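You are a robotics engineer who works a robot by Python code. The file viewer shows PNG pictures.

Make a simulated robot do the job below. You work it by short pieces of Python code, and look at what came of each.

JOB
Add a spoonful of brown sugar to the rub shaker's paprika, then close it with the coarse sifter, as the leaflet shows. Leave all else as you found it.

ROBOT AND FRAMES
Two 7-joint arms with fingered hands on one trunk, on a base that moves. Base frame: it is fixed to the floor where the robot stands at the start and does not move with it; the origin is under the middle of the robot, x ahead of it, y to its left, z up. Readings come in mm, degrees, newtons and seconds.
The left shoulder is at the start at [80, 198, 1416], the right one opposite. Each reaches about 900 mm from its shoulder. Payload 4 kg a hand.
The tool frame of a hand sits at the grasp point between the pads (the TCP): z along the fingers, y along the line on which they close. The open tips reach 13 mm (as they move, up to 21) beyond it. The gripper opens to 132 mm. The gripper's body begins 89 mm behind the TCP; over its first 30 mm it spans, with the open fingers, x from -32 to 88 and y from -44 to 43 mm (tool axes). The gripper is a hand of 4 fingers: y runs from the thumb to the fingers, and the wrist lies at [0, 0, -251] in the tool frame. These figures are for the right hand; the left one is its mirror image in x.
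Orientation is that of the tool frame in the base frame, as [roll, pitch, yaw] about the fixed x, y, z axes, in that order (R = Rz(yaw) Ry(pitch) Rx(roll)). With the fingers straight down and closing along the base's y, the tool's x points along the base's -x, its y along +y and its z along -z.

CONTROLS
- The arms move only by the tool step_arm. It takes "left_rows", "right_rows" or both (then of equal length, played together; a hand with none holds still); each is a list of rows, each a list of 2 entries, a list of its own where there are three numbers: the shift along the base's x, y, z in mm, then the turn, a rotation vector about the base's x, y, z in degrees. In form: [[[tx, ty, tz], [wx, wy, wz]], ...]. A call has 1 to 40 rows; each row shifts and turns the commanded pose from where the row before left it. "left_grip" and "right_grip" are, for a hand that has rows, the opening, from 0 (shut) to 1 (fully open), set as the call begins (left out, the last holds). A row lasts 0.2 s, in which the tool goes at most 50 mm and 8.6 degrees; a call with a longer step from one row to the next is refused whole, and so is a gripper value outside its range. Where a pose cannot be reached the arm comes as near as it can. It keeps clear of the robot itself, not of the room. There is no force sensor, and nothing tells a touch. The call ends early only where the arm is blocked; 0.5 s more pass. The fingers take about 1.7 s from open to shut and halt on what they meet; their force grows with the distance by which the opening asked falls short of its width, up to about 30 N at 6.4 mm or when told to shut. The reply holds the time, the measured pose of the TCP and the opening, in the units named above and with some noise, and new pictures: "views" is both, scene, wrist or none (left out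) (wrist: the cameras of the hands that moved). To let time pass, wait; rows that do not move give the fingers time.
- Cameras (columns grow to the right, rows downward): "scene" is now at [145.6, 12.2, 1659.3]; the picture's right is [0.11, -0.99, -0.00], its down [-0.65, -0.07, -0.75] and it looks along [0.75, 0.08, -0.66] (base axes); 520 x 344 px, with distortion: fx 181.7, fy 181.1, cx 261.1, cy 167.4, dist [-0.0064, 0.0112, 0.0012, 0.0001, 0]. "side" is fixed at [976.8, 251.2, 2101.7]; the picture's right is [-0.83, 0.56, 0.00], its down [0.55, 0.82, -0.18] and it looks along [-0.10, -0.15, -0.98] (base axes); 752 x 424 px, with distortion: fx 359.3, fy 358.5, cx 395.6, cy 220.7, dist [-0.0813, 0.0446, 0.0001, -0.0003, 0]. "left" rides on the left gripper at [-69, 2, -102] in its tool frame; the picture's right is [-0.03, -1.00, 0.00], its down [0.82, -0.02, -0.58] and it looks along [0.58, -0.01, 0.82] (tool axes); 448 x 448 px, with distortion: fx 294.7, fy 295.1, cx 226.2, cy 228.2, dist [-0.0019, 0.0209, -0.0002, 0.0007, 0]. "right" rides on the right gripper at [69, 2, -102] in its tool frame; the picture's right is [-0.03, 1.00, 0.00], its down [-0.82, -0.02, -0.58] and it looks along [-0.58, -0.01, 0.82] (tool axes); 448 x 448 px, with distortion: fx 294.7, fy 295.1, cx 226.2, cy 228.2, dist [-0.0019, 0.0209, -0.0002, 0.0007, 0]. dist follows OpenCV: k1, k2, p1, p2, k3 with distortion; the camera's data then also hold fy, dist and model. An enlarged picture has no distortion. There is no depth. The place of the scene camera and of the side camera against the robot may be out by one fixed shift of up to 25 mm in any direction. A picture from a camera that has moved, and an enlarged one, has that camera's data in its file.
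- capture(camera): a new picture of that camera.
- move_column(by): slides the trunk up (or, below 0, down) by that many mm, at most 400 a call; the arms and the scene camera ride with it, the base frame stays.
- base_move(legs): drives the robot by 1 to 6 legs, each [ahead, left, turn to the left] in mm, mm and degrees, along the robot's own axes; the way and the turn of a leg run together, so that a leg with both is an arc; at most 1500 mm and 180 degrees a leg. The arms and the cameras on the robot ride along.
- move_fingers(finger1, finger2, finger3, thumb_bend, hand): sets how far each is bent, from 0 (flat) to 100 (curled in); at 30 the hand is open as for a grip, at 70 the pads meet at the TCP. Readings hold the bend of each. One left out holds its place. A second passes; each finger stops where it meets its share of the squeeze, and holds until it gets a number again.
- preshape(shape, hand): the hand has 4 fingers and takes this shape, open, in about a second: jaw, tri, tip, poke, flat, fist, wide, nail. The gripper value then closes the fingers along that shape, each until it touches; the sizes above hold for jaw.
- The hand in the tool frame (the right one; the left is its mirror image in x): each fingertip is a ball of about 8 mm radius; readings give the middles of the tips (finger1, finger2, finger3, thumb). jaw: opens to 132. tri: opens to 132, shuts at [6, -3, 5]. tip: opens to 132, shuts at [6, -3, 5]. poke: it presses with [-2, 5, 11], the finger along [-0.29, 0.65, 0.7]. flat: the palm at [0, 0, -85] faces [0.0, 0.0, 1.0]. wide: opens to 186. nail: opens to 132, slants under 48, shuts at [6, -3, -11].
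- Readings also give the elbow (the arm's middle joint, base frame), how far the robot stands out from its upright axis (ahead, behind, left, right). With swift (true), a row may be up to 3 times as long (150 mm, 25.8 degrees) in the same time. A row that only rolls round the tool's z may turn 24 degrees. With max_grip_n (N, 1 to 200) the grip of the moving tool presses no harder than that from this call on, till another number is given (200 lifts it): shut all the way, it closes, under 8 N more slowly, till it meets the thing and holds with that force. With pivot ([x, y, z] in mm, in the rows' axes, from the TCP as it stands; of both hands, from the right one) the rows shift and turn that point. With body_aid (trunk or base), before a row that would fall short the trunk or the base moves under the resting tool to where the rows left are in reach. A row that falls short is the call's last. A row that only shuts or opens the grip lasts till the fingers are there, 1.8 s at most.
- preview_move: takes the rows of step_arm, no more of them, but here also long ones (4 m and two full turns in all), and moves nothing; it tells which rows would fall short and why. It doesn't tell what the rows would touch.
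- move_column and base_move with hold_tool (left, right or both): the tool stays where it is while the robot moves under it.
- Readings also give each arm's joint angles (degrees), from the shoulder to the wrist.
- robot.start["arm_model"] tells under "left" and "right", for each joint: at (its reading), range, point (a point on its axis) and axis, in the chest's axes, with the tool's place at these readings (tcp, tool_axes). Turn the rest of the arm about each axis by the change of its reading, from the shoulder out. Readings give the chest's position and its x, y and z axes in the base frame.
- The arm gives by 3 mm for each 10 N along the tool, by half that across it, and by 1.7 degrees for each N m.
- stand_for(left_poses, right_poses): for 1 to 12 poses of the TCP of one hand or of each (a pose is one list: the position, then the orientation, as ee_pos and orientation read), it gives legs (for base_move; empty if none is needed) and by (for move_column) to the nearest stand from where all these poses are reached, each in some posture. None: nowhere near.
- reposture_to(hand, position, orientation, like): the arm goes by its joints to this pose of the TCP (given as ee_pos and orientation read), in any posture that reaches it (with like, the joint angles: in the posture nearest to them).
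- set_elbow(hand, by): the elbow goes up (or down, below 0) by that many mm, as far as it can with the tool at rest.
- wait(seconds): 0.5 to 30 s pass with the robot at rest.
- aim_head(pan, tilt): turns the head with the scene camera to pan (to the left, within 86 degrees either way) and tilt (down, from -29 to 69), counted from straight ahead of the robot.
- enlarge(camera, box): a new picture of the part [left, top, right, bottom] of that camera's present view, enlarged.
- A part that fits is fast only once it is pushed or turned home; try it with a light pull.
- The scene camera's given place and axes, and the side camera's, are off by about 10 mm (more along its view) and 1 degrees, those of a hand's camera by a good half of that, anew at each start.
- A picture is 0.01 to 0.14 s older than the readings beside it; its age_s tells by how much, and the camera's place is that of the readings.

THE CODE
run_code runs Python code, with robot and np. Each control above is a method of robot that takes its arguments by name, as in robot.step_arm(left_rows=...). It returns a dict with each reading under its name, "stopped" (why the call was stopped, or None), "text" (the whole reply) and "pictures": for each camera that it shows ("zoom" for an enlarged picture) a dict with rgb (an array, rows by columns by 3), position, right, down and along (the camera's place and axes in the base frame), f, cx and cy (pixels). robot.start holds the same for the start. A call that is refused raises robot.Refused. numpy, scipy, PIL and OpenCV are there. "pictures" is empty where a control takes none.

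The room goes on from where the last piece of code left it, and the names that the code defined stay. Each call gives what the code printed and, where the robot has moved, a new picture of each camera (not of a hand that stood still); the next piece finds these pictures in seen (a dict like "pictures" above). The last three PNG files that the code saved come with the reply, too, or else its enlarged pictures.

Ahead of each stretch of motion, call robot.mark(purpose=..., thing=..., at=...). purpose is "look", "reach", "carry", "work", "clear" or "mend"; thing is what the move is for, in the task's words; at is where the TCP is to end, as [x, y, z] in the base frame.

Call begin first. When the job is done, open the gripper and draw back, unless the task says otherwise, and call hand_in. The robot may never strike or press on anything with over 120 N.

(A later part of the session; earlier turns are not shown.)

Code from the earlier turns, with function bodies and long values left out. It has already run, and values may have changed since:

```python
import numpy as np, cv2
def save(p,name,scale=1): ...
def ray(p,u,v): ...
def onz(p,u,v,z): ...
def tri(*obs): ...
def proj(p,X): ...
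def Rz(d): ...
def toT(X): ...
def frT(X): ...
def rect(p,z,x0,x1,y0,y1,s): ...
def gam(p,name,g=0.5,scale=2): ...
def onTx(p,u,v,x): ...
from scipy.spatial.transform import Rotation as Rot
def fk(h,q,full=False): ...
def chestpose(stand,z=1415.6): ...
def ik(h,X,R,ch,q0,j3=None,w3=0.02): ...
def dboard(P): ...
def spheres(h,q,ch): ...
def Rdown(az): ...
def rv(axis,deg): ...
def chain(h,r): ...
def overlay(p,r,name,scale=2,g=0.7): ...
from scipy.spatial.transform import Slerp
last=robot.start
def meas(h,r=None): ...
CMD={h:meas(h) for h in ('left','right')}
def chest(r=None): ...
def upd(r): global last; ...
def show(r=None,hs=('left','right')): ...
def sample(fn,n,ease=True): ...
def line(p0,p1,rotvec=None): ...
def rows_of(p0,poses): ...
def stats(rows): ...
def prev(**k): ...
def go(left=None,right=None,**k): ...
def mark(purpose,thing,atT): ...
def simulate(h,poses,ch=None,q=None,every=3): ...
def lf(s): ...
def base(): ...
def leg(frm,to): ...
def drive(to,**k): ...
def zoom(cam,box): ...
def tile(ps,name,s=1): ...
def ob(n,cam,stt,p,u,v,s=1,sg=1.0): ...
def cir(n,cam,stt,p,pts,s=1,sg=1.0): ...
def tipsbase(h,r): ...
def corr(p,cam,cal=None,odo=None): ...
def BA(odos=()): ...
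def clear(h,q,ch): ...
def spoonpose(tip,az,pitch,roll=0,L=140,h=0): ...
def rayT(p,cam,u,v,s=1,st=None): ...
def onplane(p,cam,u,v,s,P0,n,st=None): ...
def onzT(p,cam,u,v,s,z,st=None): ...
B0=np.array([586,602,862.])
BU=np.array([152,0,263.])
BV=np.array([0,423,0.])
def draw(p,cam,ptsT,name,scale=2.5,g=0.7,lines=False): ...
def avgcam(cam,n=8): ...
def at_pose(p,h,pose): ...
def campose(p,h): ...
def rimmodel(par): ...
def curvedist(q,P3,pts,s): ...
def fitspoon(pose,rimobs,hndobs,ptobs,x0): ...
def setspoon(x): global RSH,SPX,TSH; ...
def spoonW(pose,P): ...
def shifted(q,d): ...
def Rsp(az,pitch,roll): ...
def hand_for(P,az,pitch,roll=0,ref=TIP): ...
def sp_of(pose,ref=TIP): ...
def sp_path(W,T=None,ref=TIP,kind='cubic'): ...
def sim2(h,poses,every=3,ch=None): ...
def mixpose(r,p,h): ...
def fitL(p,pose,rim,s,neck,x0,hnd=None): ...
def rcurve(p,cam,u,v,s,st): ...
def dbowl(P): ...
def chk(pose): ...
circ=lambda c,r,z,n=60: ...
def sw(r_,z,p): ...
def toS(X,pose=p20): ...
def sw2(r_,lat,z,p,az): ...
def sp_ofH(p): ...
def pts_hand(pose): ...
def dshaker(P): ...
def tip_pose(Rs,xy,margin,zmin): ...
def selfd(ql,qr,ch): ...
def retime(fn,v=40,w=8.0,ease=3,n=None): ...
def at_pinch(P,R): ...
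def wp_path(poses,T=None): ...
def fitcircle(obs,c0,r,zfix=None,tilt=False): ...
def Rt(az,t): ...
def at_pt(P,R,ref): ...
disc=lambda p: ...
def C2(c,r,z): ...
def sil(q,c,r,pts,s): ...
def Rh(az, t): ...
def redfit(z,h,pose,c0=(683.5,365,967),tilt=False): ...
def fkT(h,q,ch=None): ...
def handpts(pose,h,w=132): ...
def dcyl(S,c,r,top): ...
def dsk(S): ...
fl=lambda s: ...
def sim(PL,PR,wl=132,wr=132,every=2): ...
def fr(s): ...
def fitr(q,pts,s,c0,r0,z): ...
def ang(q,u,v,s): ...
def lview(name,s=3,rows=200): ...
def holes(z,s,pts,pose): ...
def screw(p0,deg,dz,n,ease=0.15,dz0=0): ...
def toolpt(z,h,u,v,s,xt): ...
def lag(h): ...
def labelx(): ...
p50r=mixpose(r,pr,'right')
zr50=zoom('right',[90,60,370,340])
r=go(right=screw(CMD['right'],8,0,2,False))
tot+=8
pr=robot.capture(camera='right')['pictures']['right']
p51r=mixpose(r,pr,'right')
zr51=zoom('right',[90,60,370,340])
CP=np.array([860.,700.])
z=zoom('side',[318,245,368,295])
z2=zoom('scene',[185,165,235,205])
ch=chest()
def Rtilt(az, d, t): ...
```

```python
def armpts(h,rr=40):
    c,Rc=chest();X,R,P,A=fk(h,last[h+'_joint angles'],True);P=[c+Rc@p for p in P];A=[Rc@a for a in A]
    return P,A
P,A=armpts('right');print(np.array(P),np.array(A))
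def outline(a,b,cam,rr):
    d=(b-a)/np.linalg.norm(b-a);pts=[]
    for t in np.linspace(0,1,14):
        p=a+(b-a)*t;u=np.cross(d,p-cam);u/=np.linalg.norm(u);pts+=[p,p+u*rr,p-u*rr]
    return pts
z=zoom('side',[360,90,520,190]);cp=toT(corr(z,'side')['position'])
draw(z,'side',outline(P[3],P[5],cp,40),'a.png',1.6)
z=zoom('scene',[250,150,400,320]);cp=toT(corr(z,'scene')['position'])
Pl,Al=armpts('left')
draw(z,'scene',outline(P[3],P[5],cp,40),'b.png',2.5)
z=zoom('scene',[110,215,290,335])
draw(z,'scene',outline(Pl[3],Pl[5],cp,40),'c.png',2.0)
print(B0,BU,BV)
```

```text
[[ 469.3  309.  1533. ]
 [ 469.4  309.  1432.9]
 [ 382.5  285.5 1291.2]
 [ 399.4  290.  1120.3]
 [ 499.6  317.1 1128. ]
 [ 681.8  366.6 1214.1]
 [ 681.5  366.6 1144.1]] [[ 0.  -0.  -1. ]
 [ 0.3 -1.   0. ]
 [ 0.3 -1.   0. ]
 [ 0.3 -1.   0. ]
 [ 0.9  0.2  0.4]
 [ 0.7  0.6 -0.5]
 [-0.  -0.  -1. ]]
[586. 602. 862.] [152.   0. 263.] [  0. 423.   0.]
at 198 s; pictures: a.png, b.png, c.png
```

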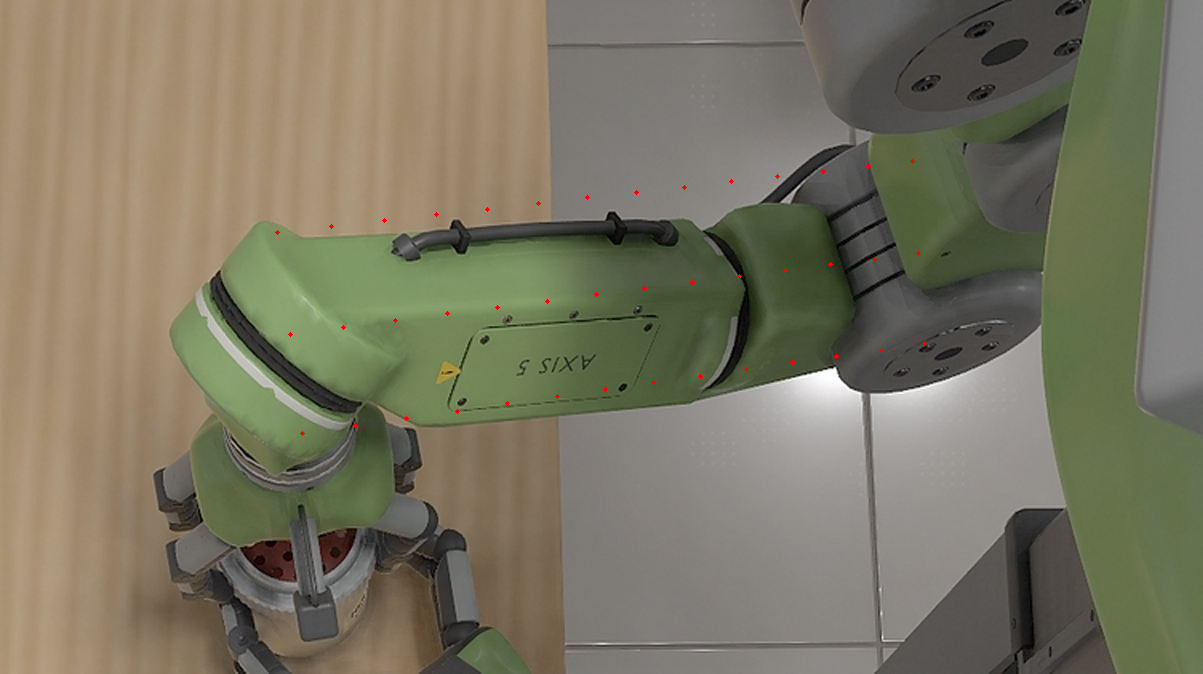

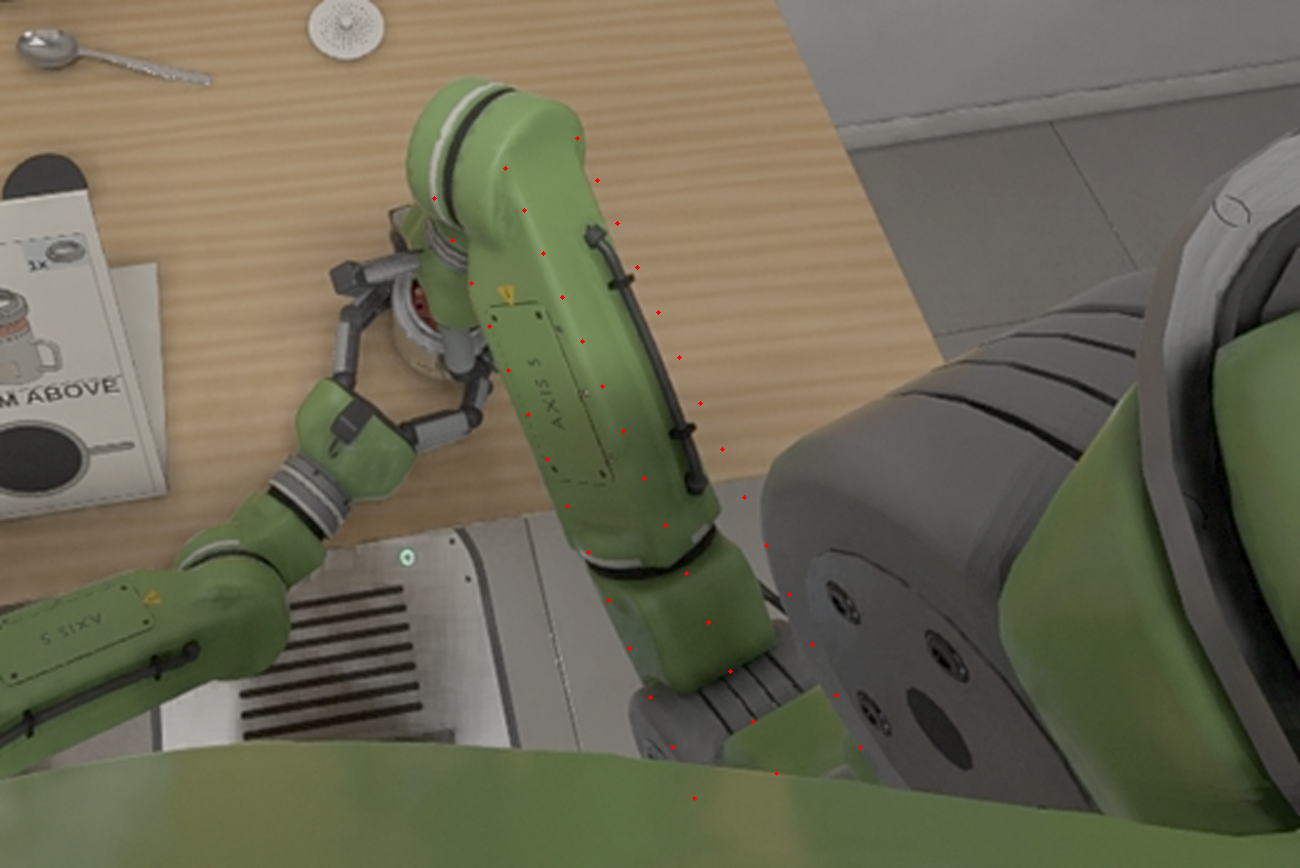

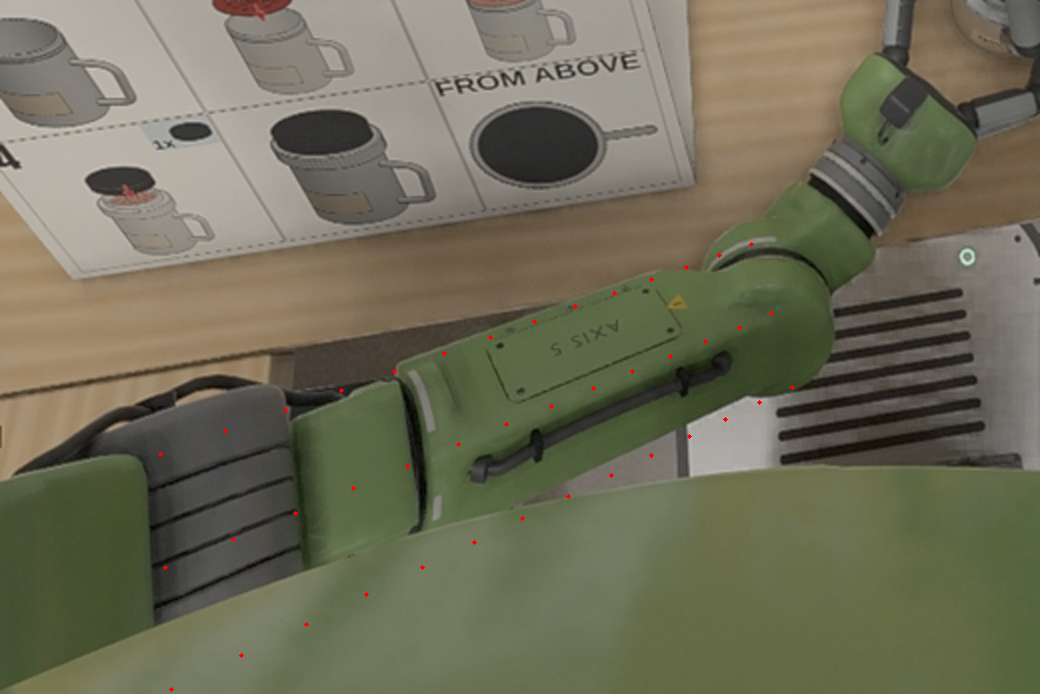

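```python
def cl2(q,ch):
    c,Rc=ch;X,R,P,A=fk('right',q,True);P=[c+Rc@p for p in P];o=[]
    for a,b,rr in((P[3],P[4],55),(P[4],P[5],42),(P[5],P[6],45)):
        S=a+(b-a)*np.linspace(0,1,25)[:,None];o.append(dboard(S).min()-rr)
    return round(float(min(o)))
def probe(X,R,zcs=(1433,1415,1400)):
    out=[]
    for zc in zcs:
        c2=(np.r_[ch[0][:2],zc],ch[1]);q,e=ik('right',X,R,c2,[-45,20,20,25,150,100,-90]);o=[]
        for dj in(-15,0,15):
            q2,e2=ik('right',X,R,c2,q,j3=q[2]+dj);o.append(cl2(q2,c2) if e2<0.5 else None)
        out.append((np.round(q[1:6]).astype(int).tolist(),o))
    return out
for d,t in[(0,4),(0,5),(0,6),(-20,5),(-20,6),(-20,7),(-40,6)]:
    R=Rtilt(d,d,t);print(d,t,probe(np.r_[CP,871]-5*R[:,2],R))
R=Rtilt(-15,-15,5.5)
for X in([860,700,900],[865,700,925],[880,695,925],[890,680,940],[910,640,950],[920,580,960],[880,560,960],[860,500,980]):
    print(X,probe(X,R))
```

```text
0 4 [([52, 5, 13, 158, 86], [11, 24, 27]), ([44, 12, 20, 154, 95], [-3, 6, 23]), ([41, 16, 24, 152, 101], [-10, -3, 15])]
0 5 [([59, -5, 13, 159, 84], [29, 31, 29]), ([47, 10, 18, 155, 94], [1, 11, 25]), ([43, 14, 22, 153, 100], [-7, 1, 19])]
0 6 [([62, -12, 18, 159, 86], [None, None, None]), ([50, 8, 16, 156, 93], [5, 17, 26]), ([45, 13, 21, 154, 100], [-4, 4, 21])]
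-20 5 [([48, 8, 16, 159, 88], [9, 20, 29]), ([42, 14, 22, 156, 96], [-2, 6, 23]), ([39, 17, 25, 153, 101], [-7, -1, 16])]
-20 6 [([51, 5, 13, 160, 86], [14, 26, 30]), ([44, 13, 21, 157, 95], [2, 10, 26]), ([40, 16, 24, 154, 101], [-4, 2, 19])]
-20 7 [([55, 1, 12, 162, 85], [20, 32, 32]), ([45, 11, 19, 158, 95], [6, 14, 28]), ([42, 15, 23, 155, 100], [-1, 6, 22])]
-40 6 [([42, 12, 20, 160, 90], [6, 14, 24]), ([38, 17, 25, 157, 97], [-1, 5, 21]), ([36, 20, 28, 155, 101], [-4, -1, 15])]
[860, 700, 900] [([43, 14, 22, 155, 98], [15, 25, 43]), ([39, 18, 26, 152, 104], [5, 14, 34]), ([37, 20, 28, 150, 108], [-1, 7, 28])]
[865, 700, 925] [([40, 18, 26, 152, 104], [22, 33, 57]), ([38, 20, 28, 149, 110], [13, 23, 49]), ([37, 23, 31, 147, 114], [6, 15, 38])]
[880, 695, 925] [([45, 14, 22, 153, 101], [30, 41, 63]), ([42, 18, 26, 151, 107], [19, 29, 53]), ([40, 20, 28, 148, 111], [12, 21, 46])]
[890, 680, 940] [([41, 18, 26, 150, 107], [38, 48, 72]), ([39, 21, 29, 148, 112], [29, 38, 64]), ([38, 23, 31, 146, 116], [22, 31, 54])]
[910, 640, 950] [([36, 22, 30, 147, 113], [57, 65, 87]), ([35, 25, 33, 145, 118], [50, 58, 76]), ([35, 26, 34, 142, 122], [46, 53, 68])]
[920, 580, 960] [([27, 30, 38, 142, 122], [87, 93, 105]), ([26, 32, 40, 139, 127], [83, 88, 99]), ([26, 33, 41, 137, 131], [80, 85, 94])]
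[880, 560, 960] [([13, 40, 48, 137, 130], [93, 97, 103]), ([12, 41, 49, 134, 135], [90, 94, 100]), ([12, 42, 50, 131, 139], [89, 92, 97])]
[860, 500, 980] [([0, 49, 57, 128, 142], [131, 134, 134]), ([0, 50, 58, 124, 148], [128, 132, 134]), ([0, 51, 59, 119, 154], [128, 130, 134])]
at 198 s; pictures: none, as the robot has not moved
```

```python
R0=CMD['right'];azn=np.degrees(np.arctan2(R0[1][1,0],R0[1][0,0]));print(azn,R0[0])
Rc_=Rtilt(170,-10,5)
Rk=lambda s:Slerp([0,1],Rot.from_matrix(np.array([R0[1],Rc_])))(s).as_matrix()
hov=np.array([867,698,920.])
W=[R0,(R0[0]+[1,0,36],R0[1]),(np.array([730,392,1020.]),Rk(.2)),(np.array([850,500,992.]),Rk(.6)),(np.array([895,615,955.]),Rk(.9)),(hov,Rc_)]
PR=retime(wp_path(W),v=36,w=7.5,ease=4)
sim(None,PR,70,99,every=1)
q=np.array(last['right_joint angles'])
for X,R in PR[-8:]: print(np.round(X),probe(X,R))
prev(right=PR)
```

```text
97.00000000002096 [682.8 367.5 962.8]
0 L [681. 372. 905.] [-78, -40, 43, 51, 38, 51, 38] 0 64 -8 R [683. 367. 967.] [-15, -64, 74, 90, 136, 125, 145] 0 142 145 9 (24, 33) 16
1 L [681. 372. 905.] [-78, -40, 43, 51, 38, 51, 38] 0 64 -8 R [682. 367. 981.] [-15, -64, 74, 92, 134, 129, 142] 0 144 146 10 (36, 33) 28
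2 L [681. 372. 905.] [-78, -40, 43, 51, 38, 51, 38] 0 64 -8 R [ 685.  368. 1002.] [-15, -64, 76, 94, 130, 135, 137] 0 145 147 24 (49, 33) 30
3 L [681. 372. 905.] [-78, -40, 43, 51, 38, 51, 38] 0 64 -8 R [ 702.  376. 1018.] [-16, -62, 81, 89, 127, 140, 128] 0 139 140 34 (65, 33) 41
4 L [681. 372. 905.] [-78, -40, 43, 51, 38, 51, 38] 0 64 -8 R [ 730.  392. 1020.] [-17, -50, 77, 85, 121, 147, 116] 0 123 123 22 (81, 33) 55
5 L [681. 372. 905.] [-78, -40, 43, 51, 38, 51, 38] 0 64 -8 R [ 760.  411. 1017.] [-18, -39, 72, 80, 118, 151, 108] 0 105 105 28 (100, 33) 68
6 L [681. 372. 905.] [-78, -40, 43, 51, 38, 51, 38] 0 64 -8 R [ 788.  433. 1012.] [-20, -29, 67, 75, 118, 152, 103] 0 89 89 38 (116, 33) 65
7 L [681. 372. 905.] [-78, -40, 43, 51, 38, 51, 38] 0 64 -8 R [ 813.  457. 1005.] [-22, -19, 62, 70, 120, 150, 100] 0 75 77 58 (126, 33) 72
8 L [681. 372. 905.] [-78, -40, 43, 51, 38, 51, 38] 0 64 -8 R [836. 483. 997.] [-24, -10, 56, 64, 124, 146, 99] 0 66 71 86 (122, 33) 88
9 L [681. 372. 905.] [-78, -40, 43, 51, 38, 51, 38] 0 64 -8 R [858. 510. 989.] [-26, -2, 51, 59, 128, 142, 99] 0 64 72 116 (124, 33) 109
10 L [681. 372. 905.] [-78, -40, 43, 51, 38, 51, 38] 0 64 -8 R [876. 539. 980.] [-28, 7, 45, 53, 132, 136, 99] 0 69 75 148 (127, 33) 133
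11 L [681. 372. 905.] [-78, -40, 43, 51, 38, 51, 38] 0 64 -8 R [890. 571. 971.] [-30, 15, 39, 47, 136, 130, 99] 0 77 83 179 (136, 33) 157
12 L [681. 372. 905.] [-78, -40, 43, 51, 38, 51, 38] 0 64 -8 R [895. 604. 959.] [-33, 23, 33, 41, 141, 123, 100] 0 68 91 207 (148, 33) 178
13 L [681. 372. 905.] [-78, -40, 43, 51, 38, 51, 38] 0 64 -8 R [891. 637. 946.] [-36, 29, 27, 35, 145, 117, 103] 0 51 94 229 (160, 33) 194
14 L [681. 372. 905.] [-78, -40, 43, 51, 38, 51, 38] 0 64 -8 R [882. 664. 935.] [-39, 34, 23, 31, 148, 111, 106] 0 37 91 245 (171, 33) 207
15 L [681. 372. 905.] [-78, -40, 43, 51, 38, 51, 38] 0 64 -8 R [874. 683. 927.] [-41, 38, 20, 28, 150, 107, 108] 0 29 89 256 (180, 33) 215
16 L [681. 372. 905.] [-78, -40, 43, 51, 38, 51, 38] 0 64 -8 R [869. 694. 922.] [-42, 40, 17, 25, 151, 104, 110] 0 26 87 263 (187, 33) 221
17 L [681. 372. 905.] [-78, -40, 43, 51, 38, 51, 38] 0 64 -8 R [867. 698. 920.] [-43, 41, 16, 24, 152, 103, 110] 0 25 86 265 (189, 33) 223
[876. 539. 980.] [([-23, 93, 4, 130, 68], [None, None, None]), ([-22, 93, 4, 129, 71], [None, None, None]), ([-20, 93, 4, 128, 73], [None, None, None])]
[890. 571. 971.] [([-25, 93, 4, 130, 61], [None, None, None]), ([-23, 93, 4, 129, 63], [None, None, None]), ([-21, 93, 4, 129, 66], [None, None, None])]
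[895. 604. 959.] [([-26, 93, 4, 130, 54], [None, None, None]), ([-24, 93, 4, 130, 57], [None, None, None]), ([-23, 93, 4, 129, 59], [None, None, None])]
[891. 637. 946.] [([-22, 88, 4, 130, 52], [None, None, None]), ([-25, 93, 4, 130, 53], [None, None, None]), ([-24, 93, 4, 130, 55], [None, None, None])]
[882. 664. 935.] [([-14, 80, 4, 131, 53], [None, None, None]), ([-19, 86, 4, 131, 53], [None, None, None]), ([-22, 91, 4, 131, 53], [None, None, None])]
[874. 683. 927.] [([-9, 74, 4, 131, 53], [None, None, None]), ([-13, 80, 4, 131, 53], [None, None, None]), ([-17, 85, 4, 131, 54], [None, None, None])]
[869. 694. 922.] [([-5, 70, 4, 131, 53], [None, None, None]), ([-10, 77, 4, 131, 54], [None, None, None]), ([-14, 82, 4, 131, 54], [None, None, None])]
[867. 698. 920.] [([-4, 69, 4, 131, 53], [None, None, None]), ([-9, 75, 4, 131, 54], [None, None, None]), ([-13, 81, 4, 131, 54], [None, None, None])]
[(18, np.float64(35.6), np.float64(7.4))]
every row is in reach
right fingertips at the last pose, as now bent (base frame): [[1123.0, 146.0, 917.0], [1150.0, 122.0, 914.0], [1091.0, 60.0, 914.0], [1065.0, 85.0, 917.0]]
at 198 s; pictures: scene, side
```

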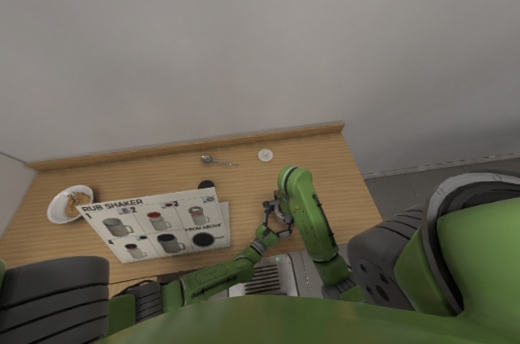

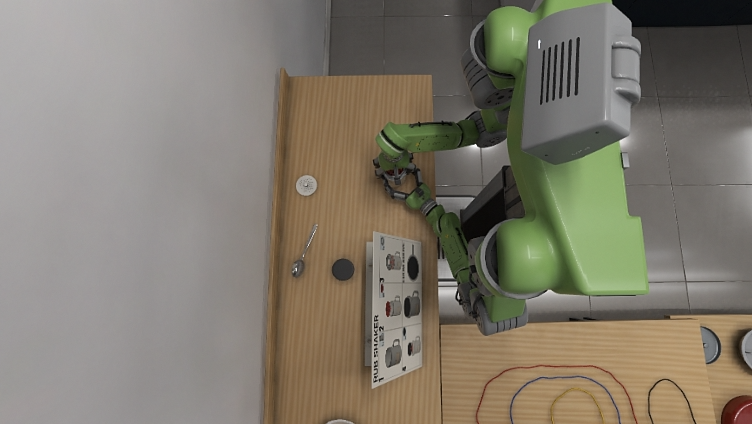

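```python
def worst(X,R,zcs=(1433,1415,1400),q0=[-43,41,16,24,152,103,110]):
    out=[]
    for zc in zcs:
        c2=(np.r_[ch[0][:2],zc],ch[1]);q,e=ik('right',X,R,c2,q0);o=[]
        for dj in(-45,-30,-15,0,15):
            q2,e2=ik('right',X,R,c2,q,j3=q[2]+dj);o.append(cl2(q2,c2) if e2<0.5 else None)
        out.append(o)
    return out
for X,R in PR[8:]: print(np.round(X),worst(X,R))
print(worst(np.r_[CP,871.5]-5*Rc_[:,2],Rc_))
```

```text
[836. 483. 997.] [[126, 126, 126, 126, 126], [126, 126, 126, 126, 126], [126, 126, 126, 126, 126]]
[858. 510. 989.] [[120, 121, 122, 122, 122], [120, 120, 121, 122, 122], [120, 120, 120, 122, 122]]
[876. 539. 980.] [[103, 104, 107, 111, 117], [100, 102, 104, 108, 114], [100, 100, 102, 106, 112]]
[890. 571. 971.] [[86, 87, 90, 95, 102], [82, 83, 87, 92, 98], [79, 81, 84, 89, 96]]
[895. 604. 959.] [[66, 67, 70, 77, 88], [61, 62, 65, 71, 82], [58, 59, 62, 68, 77]]
[891. 637. 946.] [[47, 48, 51, 58, 73], [42, 42, 45, 52, 65], [38, 39, 41, 48, 60]]
[882. 664. 935.] [[33, 33, 36, 44, 64], [26, 26, 29, 37, 54], [21, 21, 24, 31, 46]]
[874. 683. 927.] [[25, 24, 27, 36, 60], [16, 16, 19, 27, 50], [10, 10, 13, 21, 40]]
[869. 694. 922.] [[22, 20, 23, 33, 56], [12, 10, 13, 23, 48], [4, 4, 7, 15, 38]]
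[867. 698. 920.] [[21, 19, 22, 32, 55], [10, 9, 12, 21, 47], [3, 2, 5, 14, 38]]
[[18, 18, 14, 27, 29], [1, -1, 0, 9, 25], [-7, -8, -7, 0, 18]]
at 198 s; pictures: none, as the robot has not moved
```

```python
hov=np.array([878,676,930.])
W=[R0,(R0[0]+[1,0,36],R0[1]),(np.array([730,392,1020.]),Rk(.2)),(np.array([850,500,992.]),Rk(.62)),(np.array([893,605,958.]),Rk(.92)),(hov,Rc_)]
PR=retime(wp_path(W),v=36,w=7.5,ease=4)
mark('clear','collar',R0[0]+[0,0,40])
r=go(right=[R0],right_grip=0.73)
print(r['right_gripper_width'],lag('right'),lag('left'),labelx())
r=None
mark('reach','cap',np.r_[CP,876])
r=go(right=PR,views='both')
show();ch=chest();print('cl2',cl2(r['right_joint angles'],ch))
pr=r['pictures']['right'];p52r=mixpose(r,pr,'right');print(p52r[0])
zl52=lview('a.png',2.0,448)
```

```text
96.8 [ 0.1  0.2 -0. ] [ 0.   0.1 -0.2] ((104, 120), 0.97)
t 203.9 stopped None base [393.4 507.8] -0.0 chest z 1433.3
left T [679.1 371.2 910.2] err [-1.7 -0.5  5.2] rot err [-0.   0.2 -0.3] w 66.8 q [-79.0, -36.5, 31.9, 62.0, 43.4, 48.7, 32.6] clear (68, 405)
right T [877.9 674.4 930.7] err [-0.1 -1.6  0.7] rot err [-0.1  0.  -0.1] w 96.9 q [-40.3, 35.4, 20.1, 32.0, 147.9, 110.4, 104.5] clear (30, 147)
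cl2 36
[878.  675.  930.2]
at 204 s; pictures: scene, right, left, side, a.png
```

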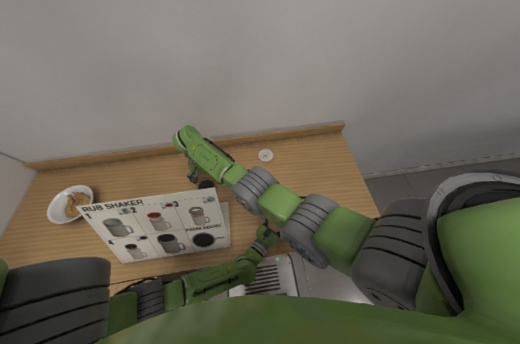

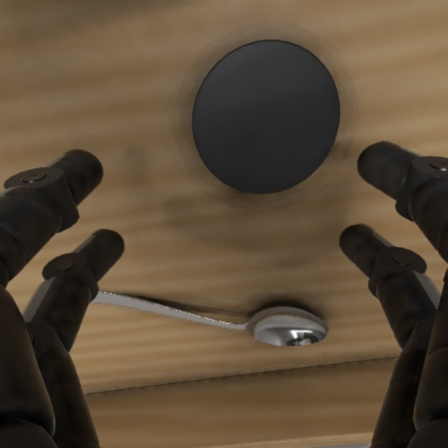

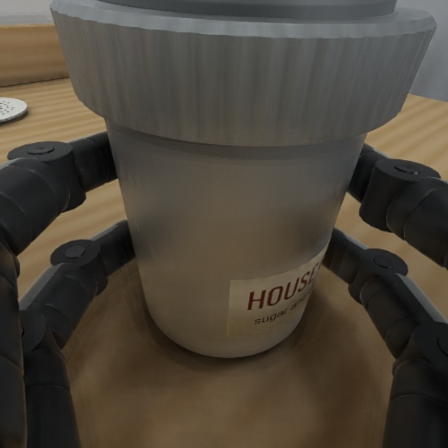

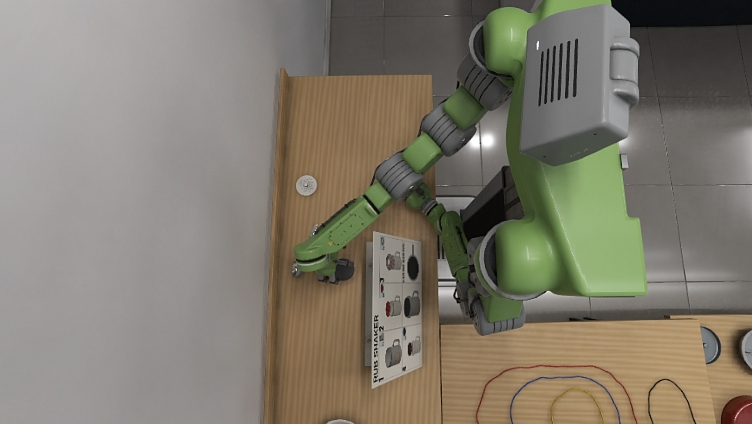

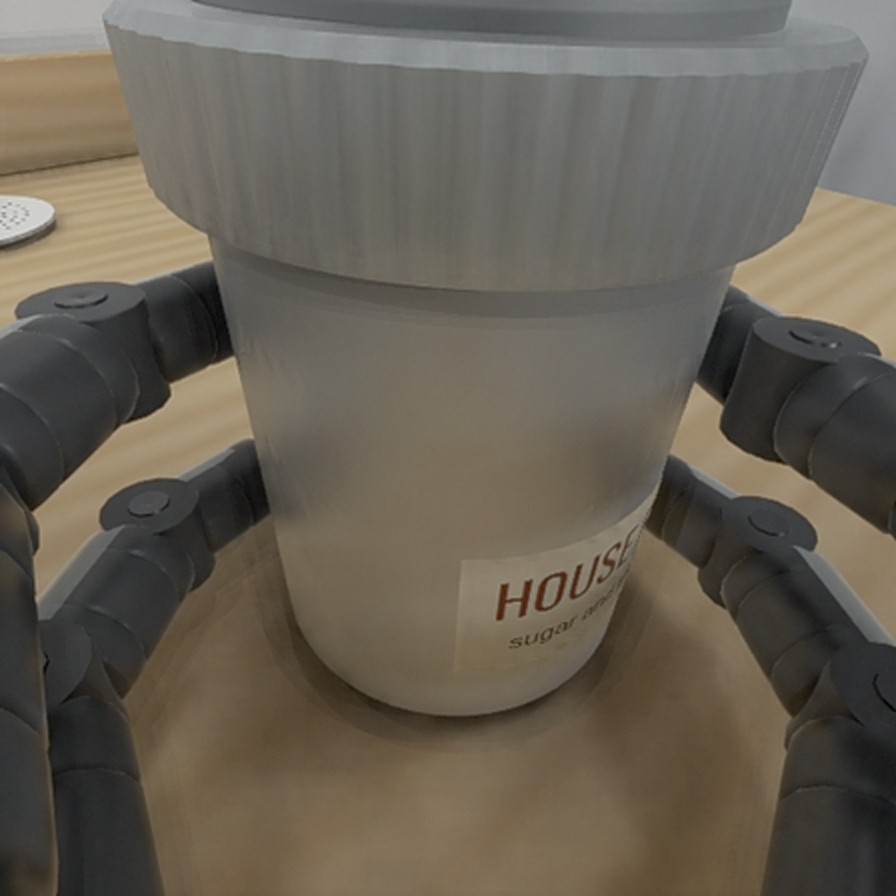

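```python
zr52=zoom('right',[180,30,352,202]);gam(zr52,'b.png',0.5,2.2)
def darkfit(z,thr=None):
    im=z['rgb'].astype(float);d=im[...,0]-im[...,2];m=(d<(thr or 12)).astype(np.uint8)
    m=cv2.morphologyEx(m,cv2.MORPH_OPEN,np.ones((5,5)))
    cs,_=cv2.findContours(m,cv2.RETR_EXTERNAL,cv2.CHAIN_APPROX_NONE);c=max(cs,key=cv2.contourArea)[:,0,:].astype(float)
    ce=c.mean(0);return c+0.5*(c-ce)/np.linalg.norm(c-ce,axis=1)[:,None]
c=darkfit(zr52);qb=corr(at_pose(zr52,'right',p52r),'right')
x=fitcircle([(qb,c[::50],1)],[860,700,874],37.9)
x=fitr(qb,c[::50],1,CP,37.9,874)
z=zoom('side',[290,170,420,290]);gam(z,'a.png',0.8,2)
```

```text
[860.1 697.6 874.7   0.    0. ] res [-0.  -0.1  0.   0.   0.   0.   0.1 -0.1 -0.   0.1 -0.1 -0.1  0.1  0.1
 -0.  -0.1  0.   0.   0.1 -0.  -0.  -0.   0. ]
z 874 [860.2 697.7  38.1] res [-0.  -0.1  0.   0.   0.   0.   0.1 -0.1 -0.   0.1 -0.1 -0.1  0.1  0.1
 -0.  -0.1  0.   0.   0.1 -0.  -0.  -0.   0. ]
at 204 s; pictures: b.png, a.png
```

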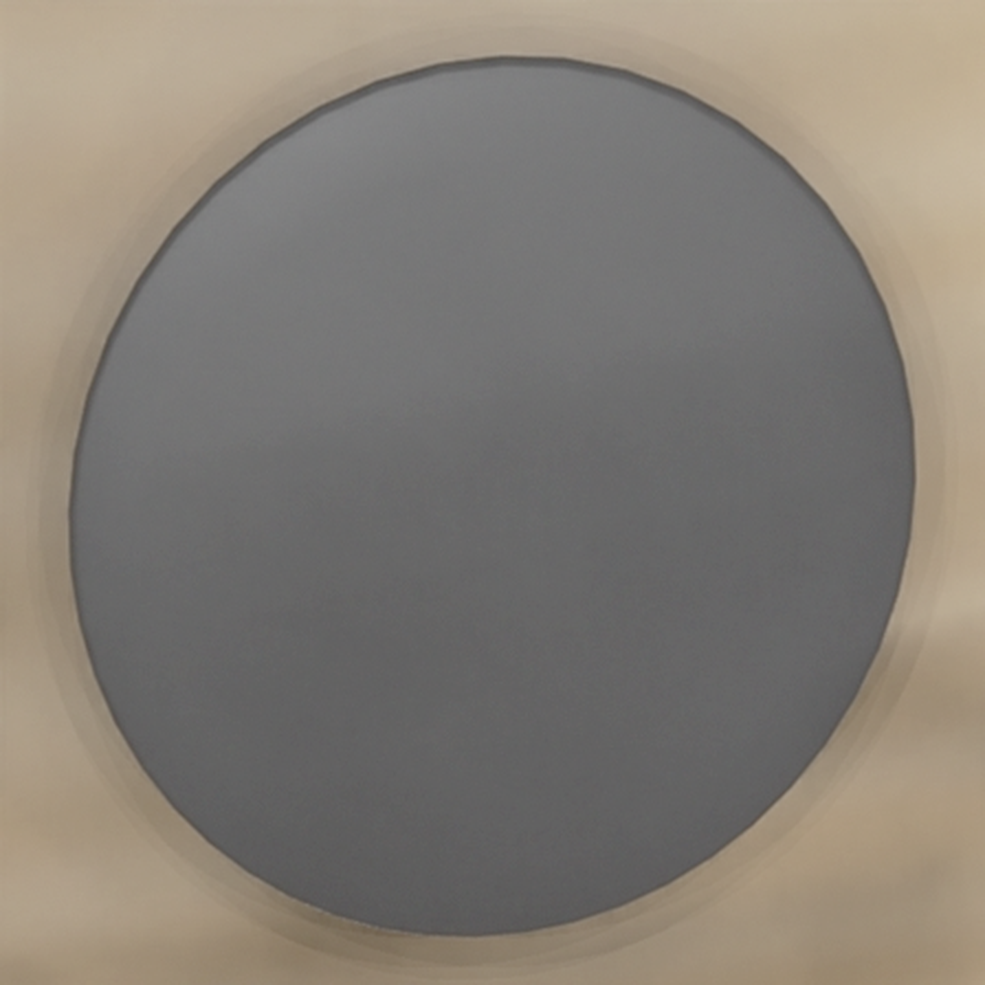

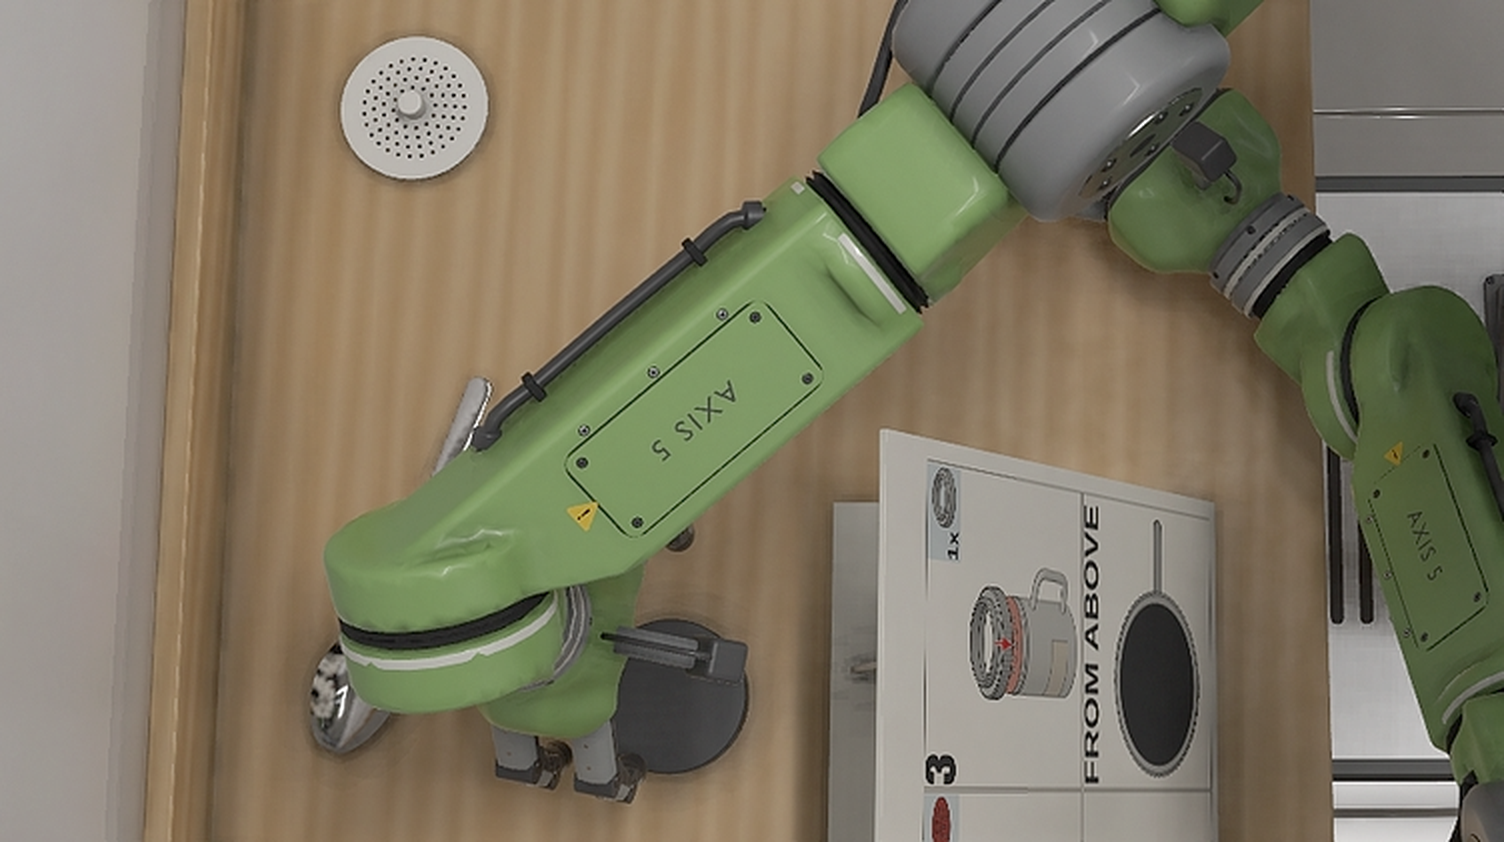

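```python
CP=np.array([860.1,697.6]);R0=CMD['right'];err=p52r[0]-R0[0]
G=np.r_[CP,872.3]-5*Rc_[:,2]-err
fn=wp_path([R0,(G+[5,-6,30],Rc_),(G+[0.5,-0.5,12],Rc_),(G,Rc_)])
PR=retime(fn,v=12,ease=3)
k=next(i for i,p in enumerate(PR) if p[0][2]<G[2]+18)
print(robot.preview_move(right_rows=rows_of(R0,PR))['text'][:300],len(PR),k)
r=go(right=PR[:k+1]);ch=chest();c_=cl2(r['right_joint angles'],ch);print(r['right_joint angles'],ch[0][2],c_,meas('right')[0]-CMD['right'][0])
q2,e2=ik('right',G,Rc_,ch,r['right_joint angles'],j3=r['right_joint angles'][2]-8);print(q2,e2,cl2(q2,ch))
if cl2(q2,ch)>=12:
    r=go(right=PR[k+1:]);ch=chest();print(r['right_joint angles'],ch[0][2],cl2(r['right_joint angles'],ch))
show()
pr=robot.capture(camera='right')['pictures']['right'];p53r=mixpose(r,pr,'right');print(p53r[0])
zr53=zoom('right',[40,40,420,420]);gam(zr53,'b.png',0.5,2.5)
```

```text
every row is in reach
right fingertips at the last pose, as now bent (base frame): [[1129.0, 161.0, 875.0], [1155.0, 136.0, 871.0], [1077.0, 55.0, 871.0], [1051.0, 81.0, 875.0]] 9 5
[-43.1, 41.7, 10.4, 28.2, 152.9, 100.1, 111.7] 1433.3 16 [-0.5 -0.9  2.1]
[-43.1  47.4   2.4  25.9 155.9  94.  113.9] 3.913614707716916e-13 12
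[-43.2, 46.8, 4.1, 24.8, 155.7, 94.0, 114.2] 1433.3 13
t 206.6 stopped None base [393.4 507.8] -0.0 chest z 1433.3
left T [679.1 370.9 910.2] err [-1.7 -0.7  5.2] rot err [-0.   0.2 -0.2] w 66.8 q [-79.0, -36.5, 31.9, 62.0, 43.4, 48.7, 32.6] clear (68, 405)
right T [861.  699.4 878.6] err [0.5 0.8 1.5] rot err [-0.1  0.  -0.1] w 96.9 q [-43.2, 46.8, 4.1, 24.8, 155.7, 94.0, 114.2] clear (5, 163)
[861.1 699.3 878.2]
at 207 s; pictures: scene, right, side, b.png
```

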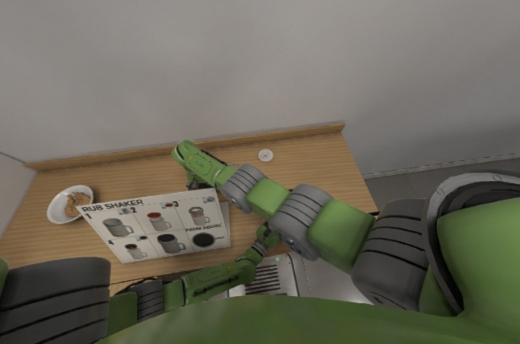

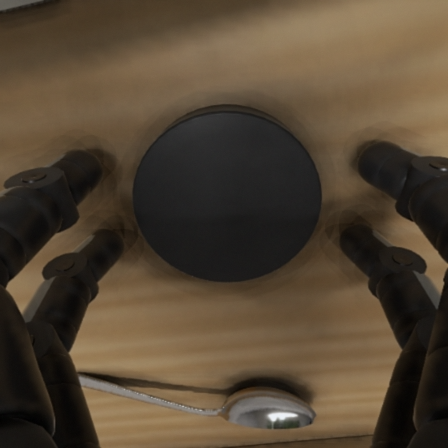

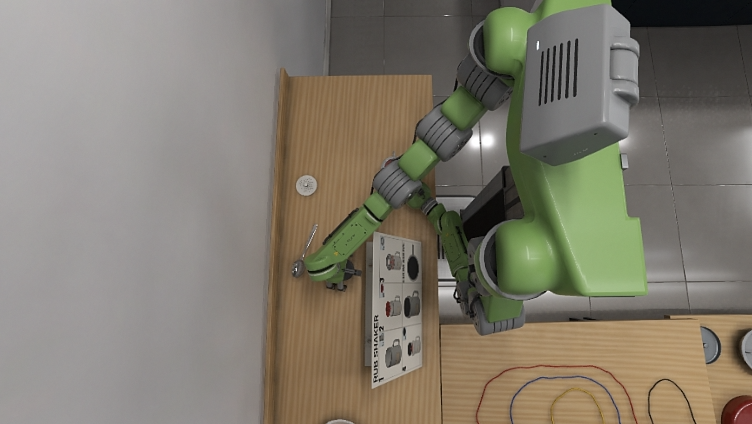

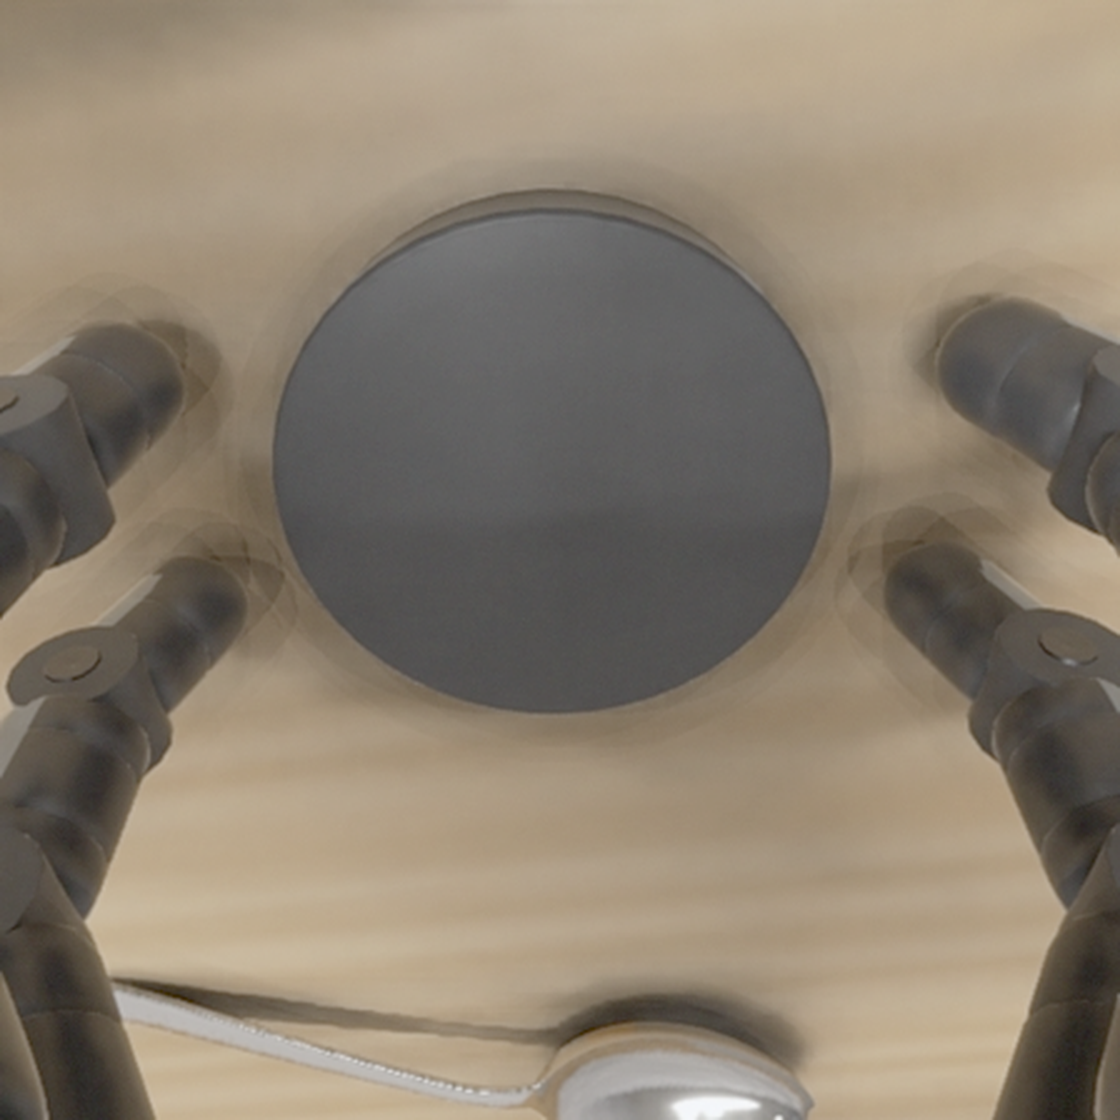

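```python
qb=corr(at_pose(zr53,'right',p53r),'right')
x=fitcircle([(qb,[(552,208),(273,460),(832,455),(552,713),(400,667),(700,668),(330,307),(775,300)],2.5)],[860,700,874],37.9)
print('tool',(x[:3]-p53r[0])@p53r[1])
T4=np.array(r['right_fingertips']);print(p53r[0]+T4@p53r[1].T)
print([(zz,round(np.linalg.norm(onzT(at_pose(zr53,'right',p53r),'right',552,189,2.5,zz)[:2]-x[:2]),1)) for zz in(858,860,862,864)])
z=zoom('side',[290,170,420,290]);gam(z,'a.png',0.8,2)
z=zoom('scene',[165,135,275,225]);gam(z,'b.png',0.8,2)
```

```text
[860.6 698.5 874.2   0.    0. ] res [ 0.4 -0.2 -0.  -0.4  0.1  0.5  0.  -0.4]
tool [ 0.  -0.8  4. ]
[[853.1 757.1 874.8]
 [887.6 751.3 871.6]
 [868.6 640.9 871. ]
 [832.  647.3 875.8]]
[(858, np.float64(37.4)), (860, np.float64(37.7)), (862, np.float64(38.0)), (864, np.float64(38.2))]
at 207 s; pictures: a.png, b.png
```

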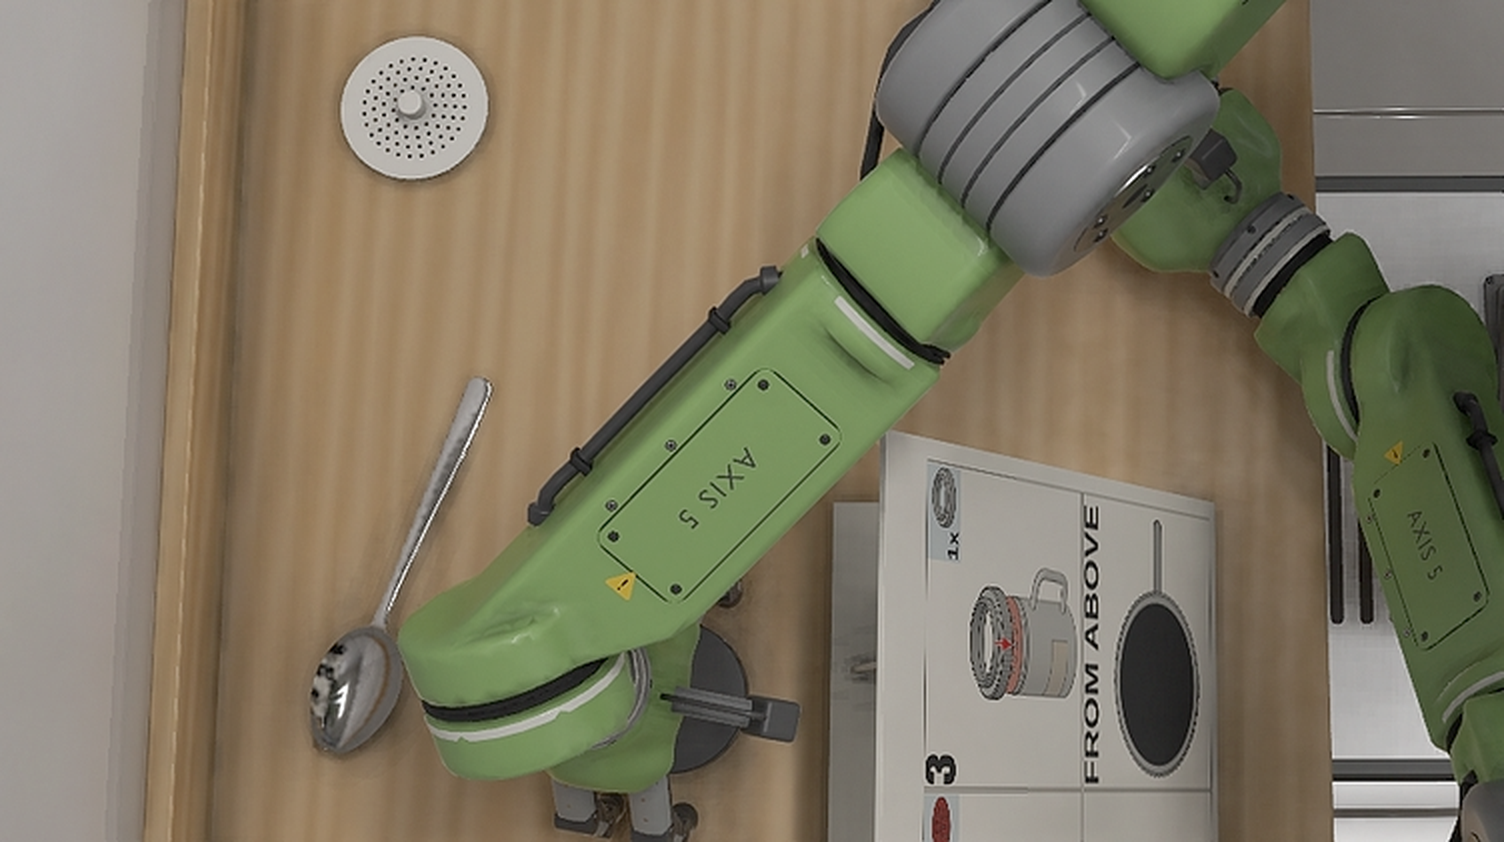

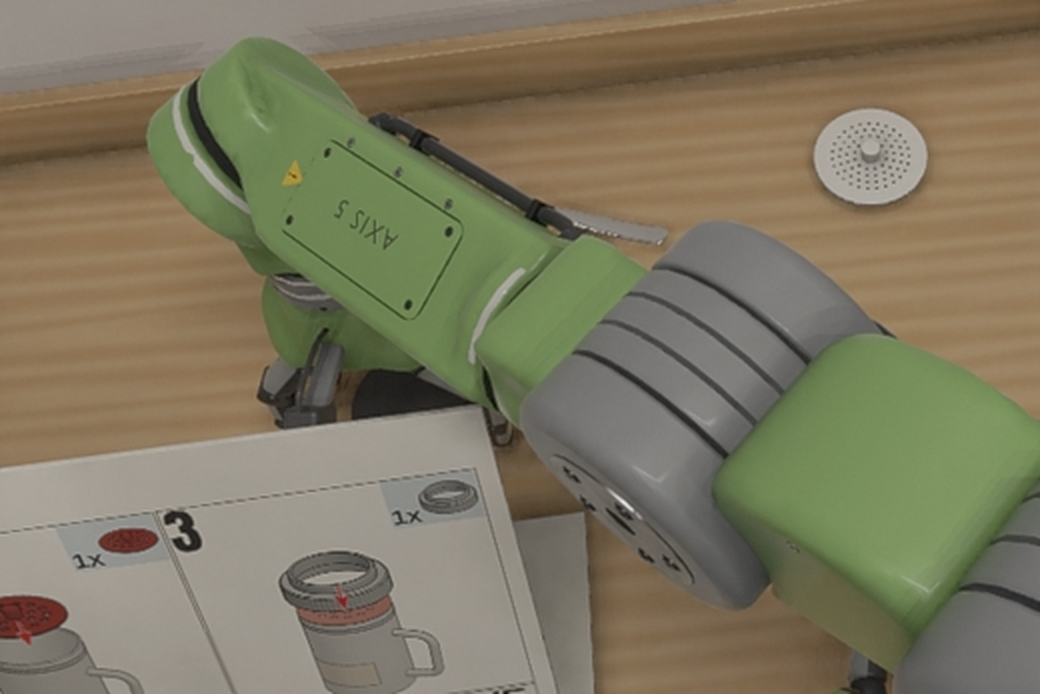

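```python
R0=CMD['right'];R1=(R0[0]+np.array([0,-0.3,-2.5]),R0[1])
r=go(right=[R1,R1],max_grip_n=15)
print(meas('right')[0],cl2(r['right_joint angles'],chest()))
r=go(right=[R1]*6,right_grip=0.0,max_grip_n=15,views='wrist')
show(hs=('right',));print(r['right_fingertips'],cl2(r['right_joint angles'],chest()))
pr=r['pictures']['right'];p54r=mixpose(r,pr,'right');print(p54r[0])
print(p54r[0]+np.array(r['right_fingertips'])@p54r[1].T)
zr54=zoom('right',[40,40,420,420]);gam(zr54,'b.png',0.5,2.5)
```

```text
[860.9 698.  876.6] 13
t 210.8 stopped None base [393.4 507.8] -0.0 chest z 1433.3
right T [860.9 698.  876.8] err [ 0.4 -0.3  2.2] rot err [-0.2 -0.2 -0.1] w 62.3 q [-43.2, 47.3, 3.5, 24.4, 155.9, 93.3, 114.5] clear (5, 164)
[[18.0, 38.0, 5.0], [-17.7, 36.8, 5.2], [-17.8, -39.6, 5.5], [18.8, -39.8, 4.9]] 13
[860.3 698.3 876.1]
[[848.9 738.9 872.4]
 [883.7 731.5 869.3]
 [870.3 656.2 869.2]
 [834.4 662.4 872.9]]
at 211 s; pictures: scene, right, side, b.png
```

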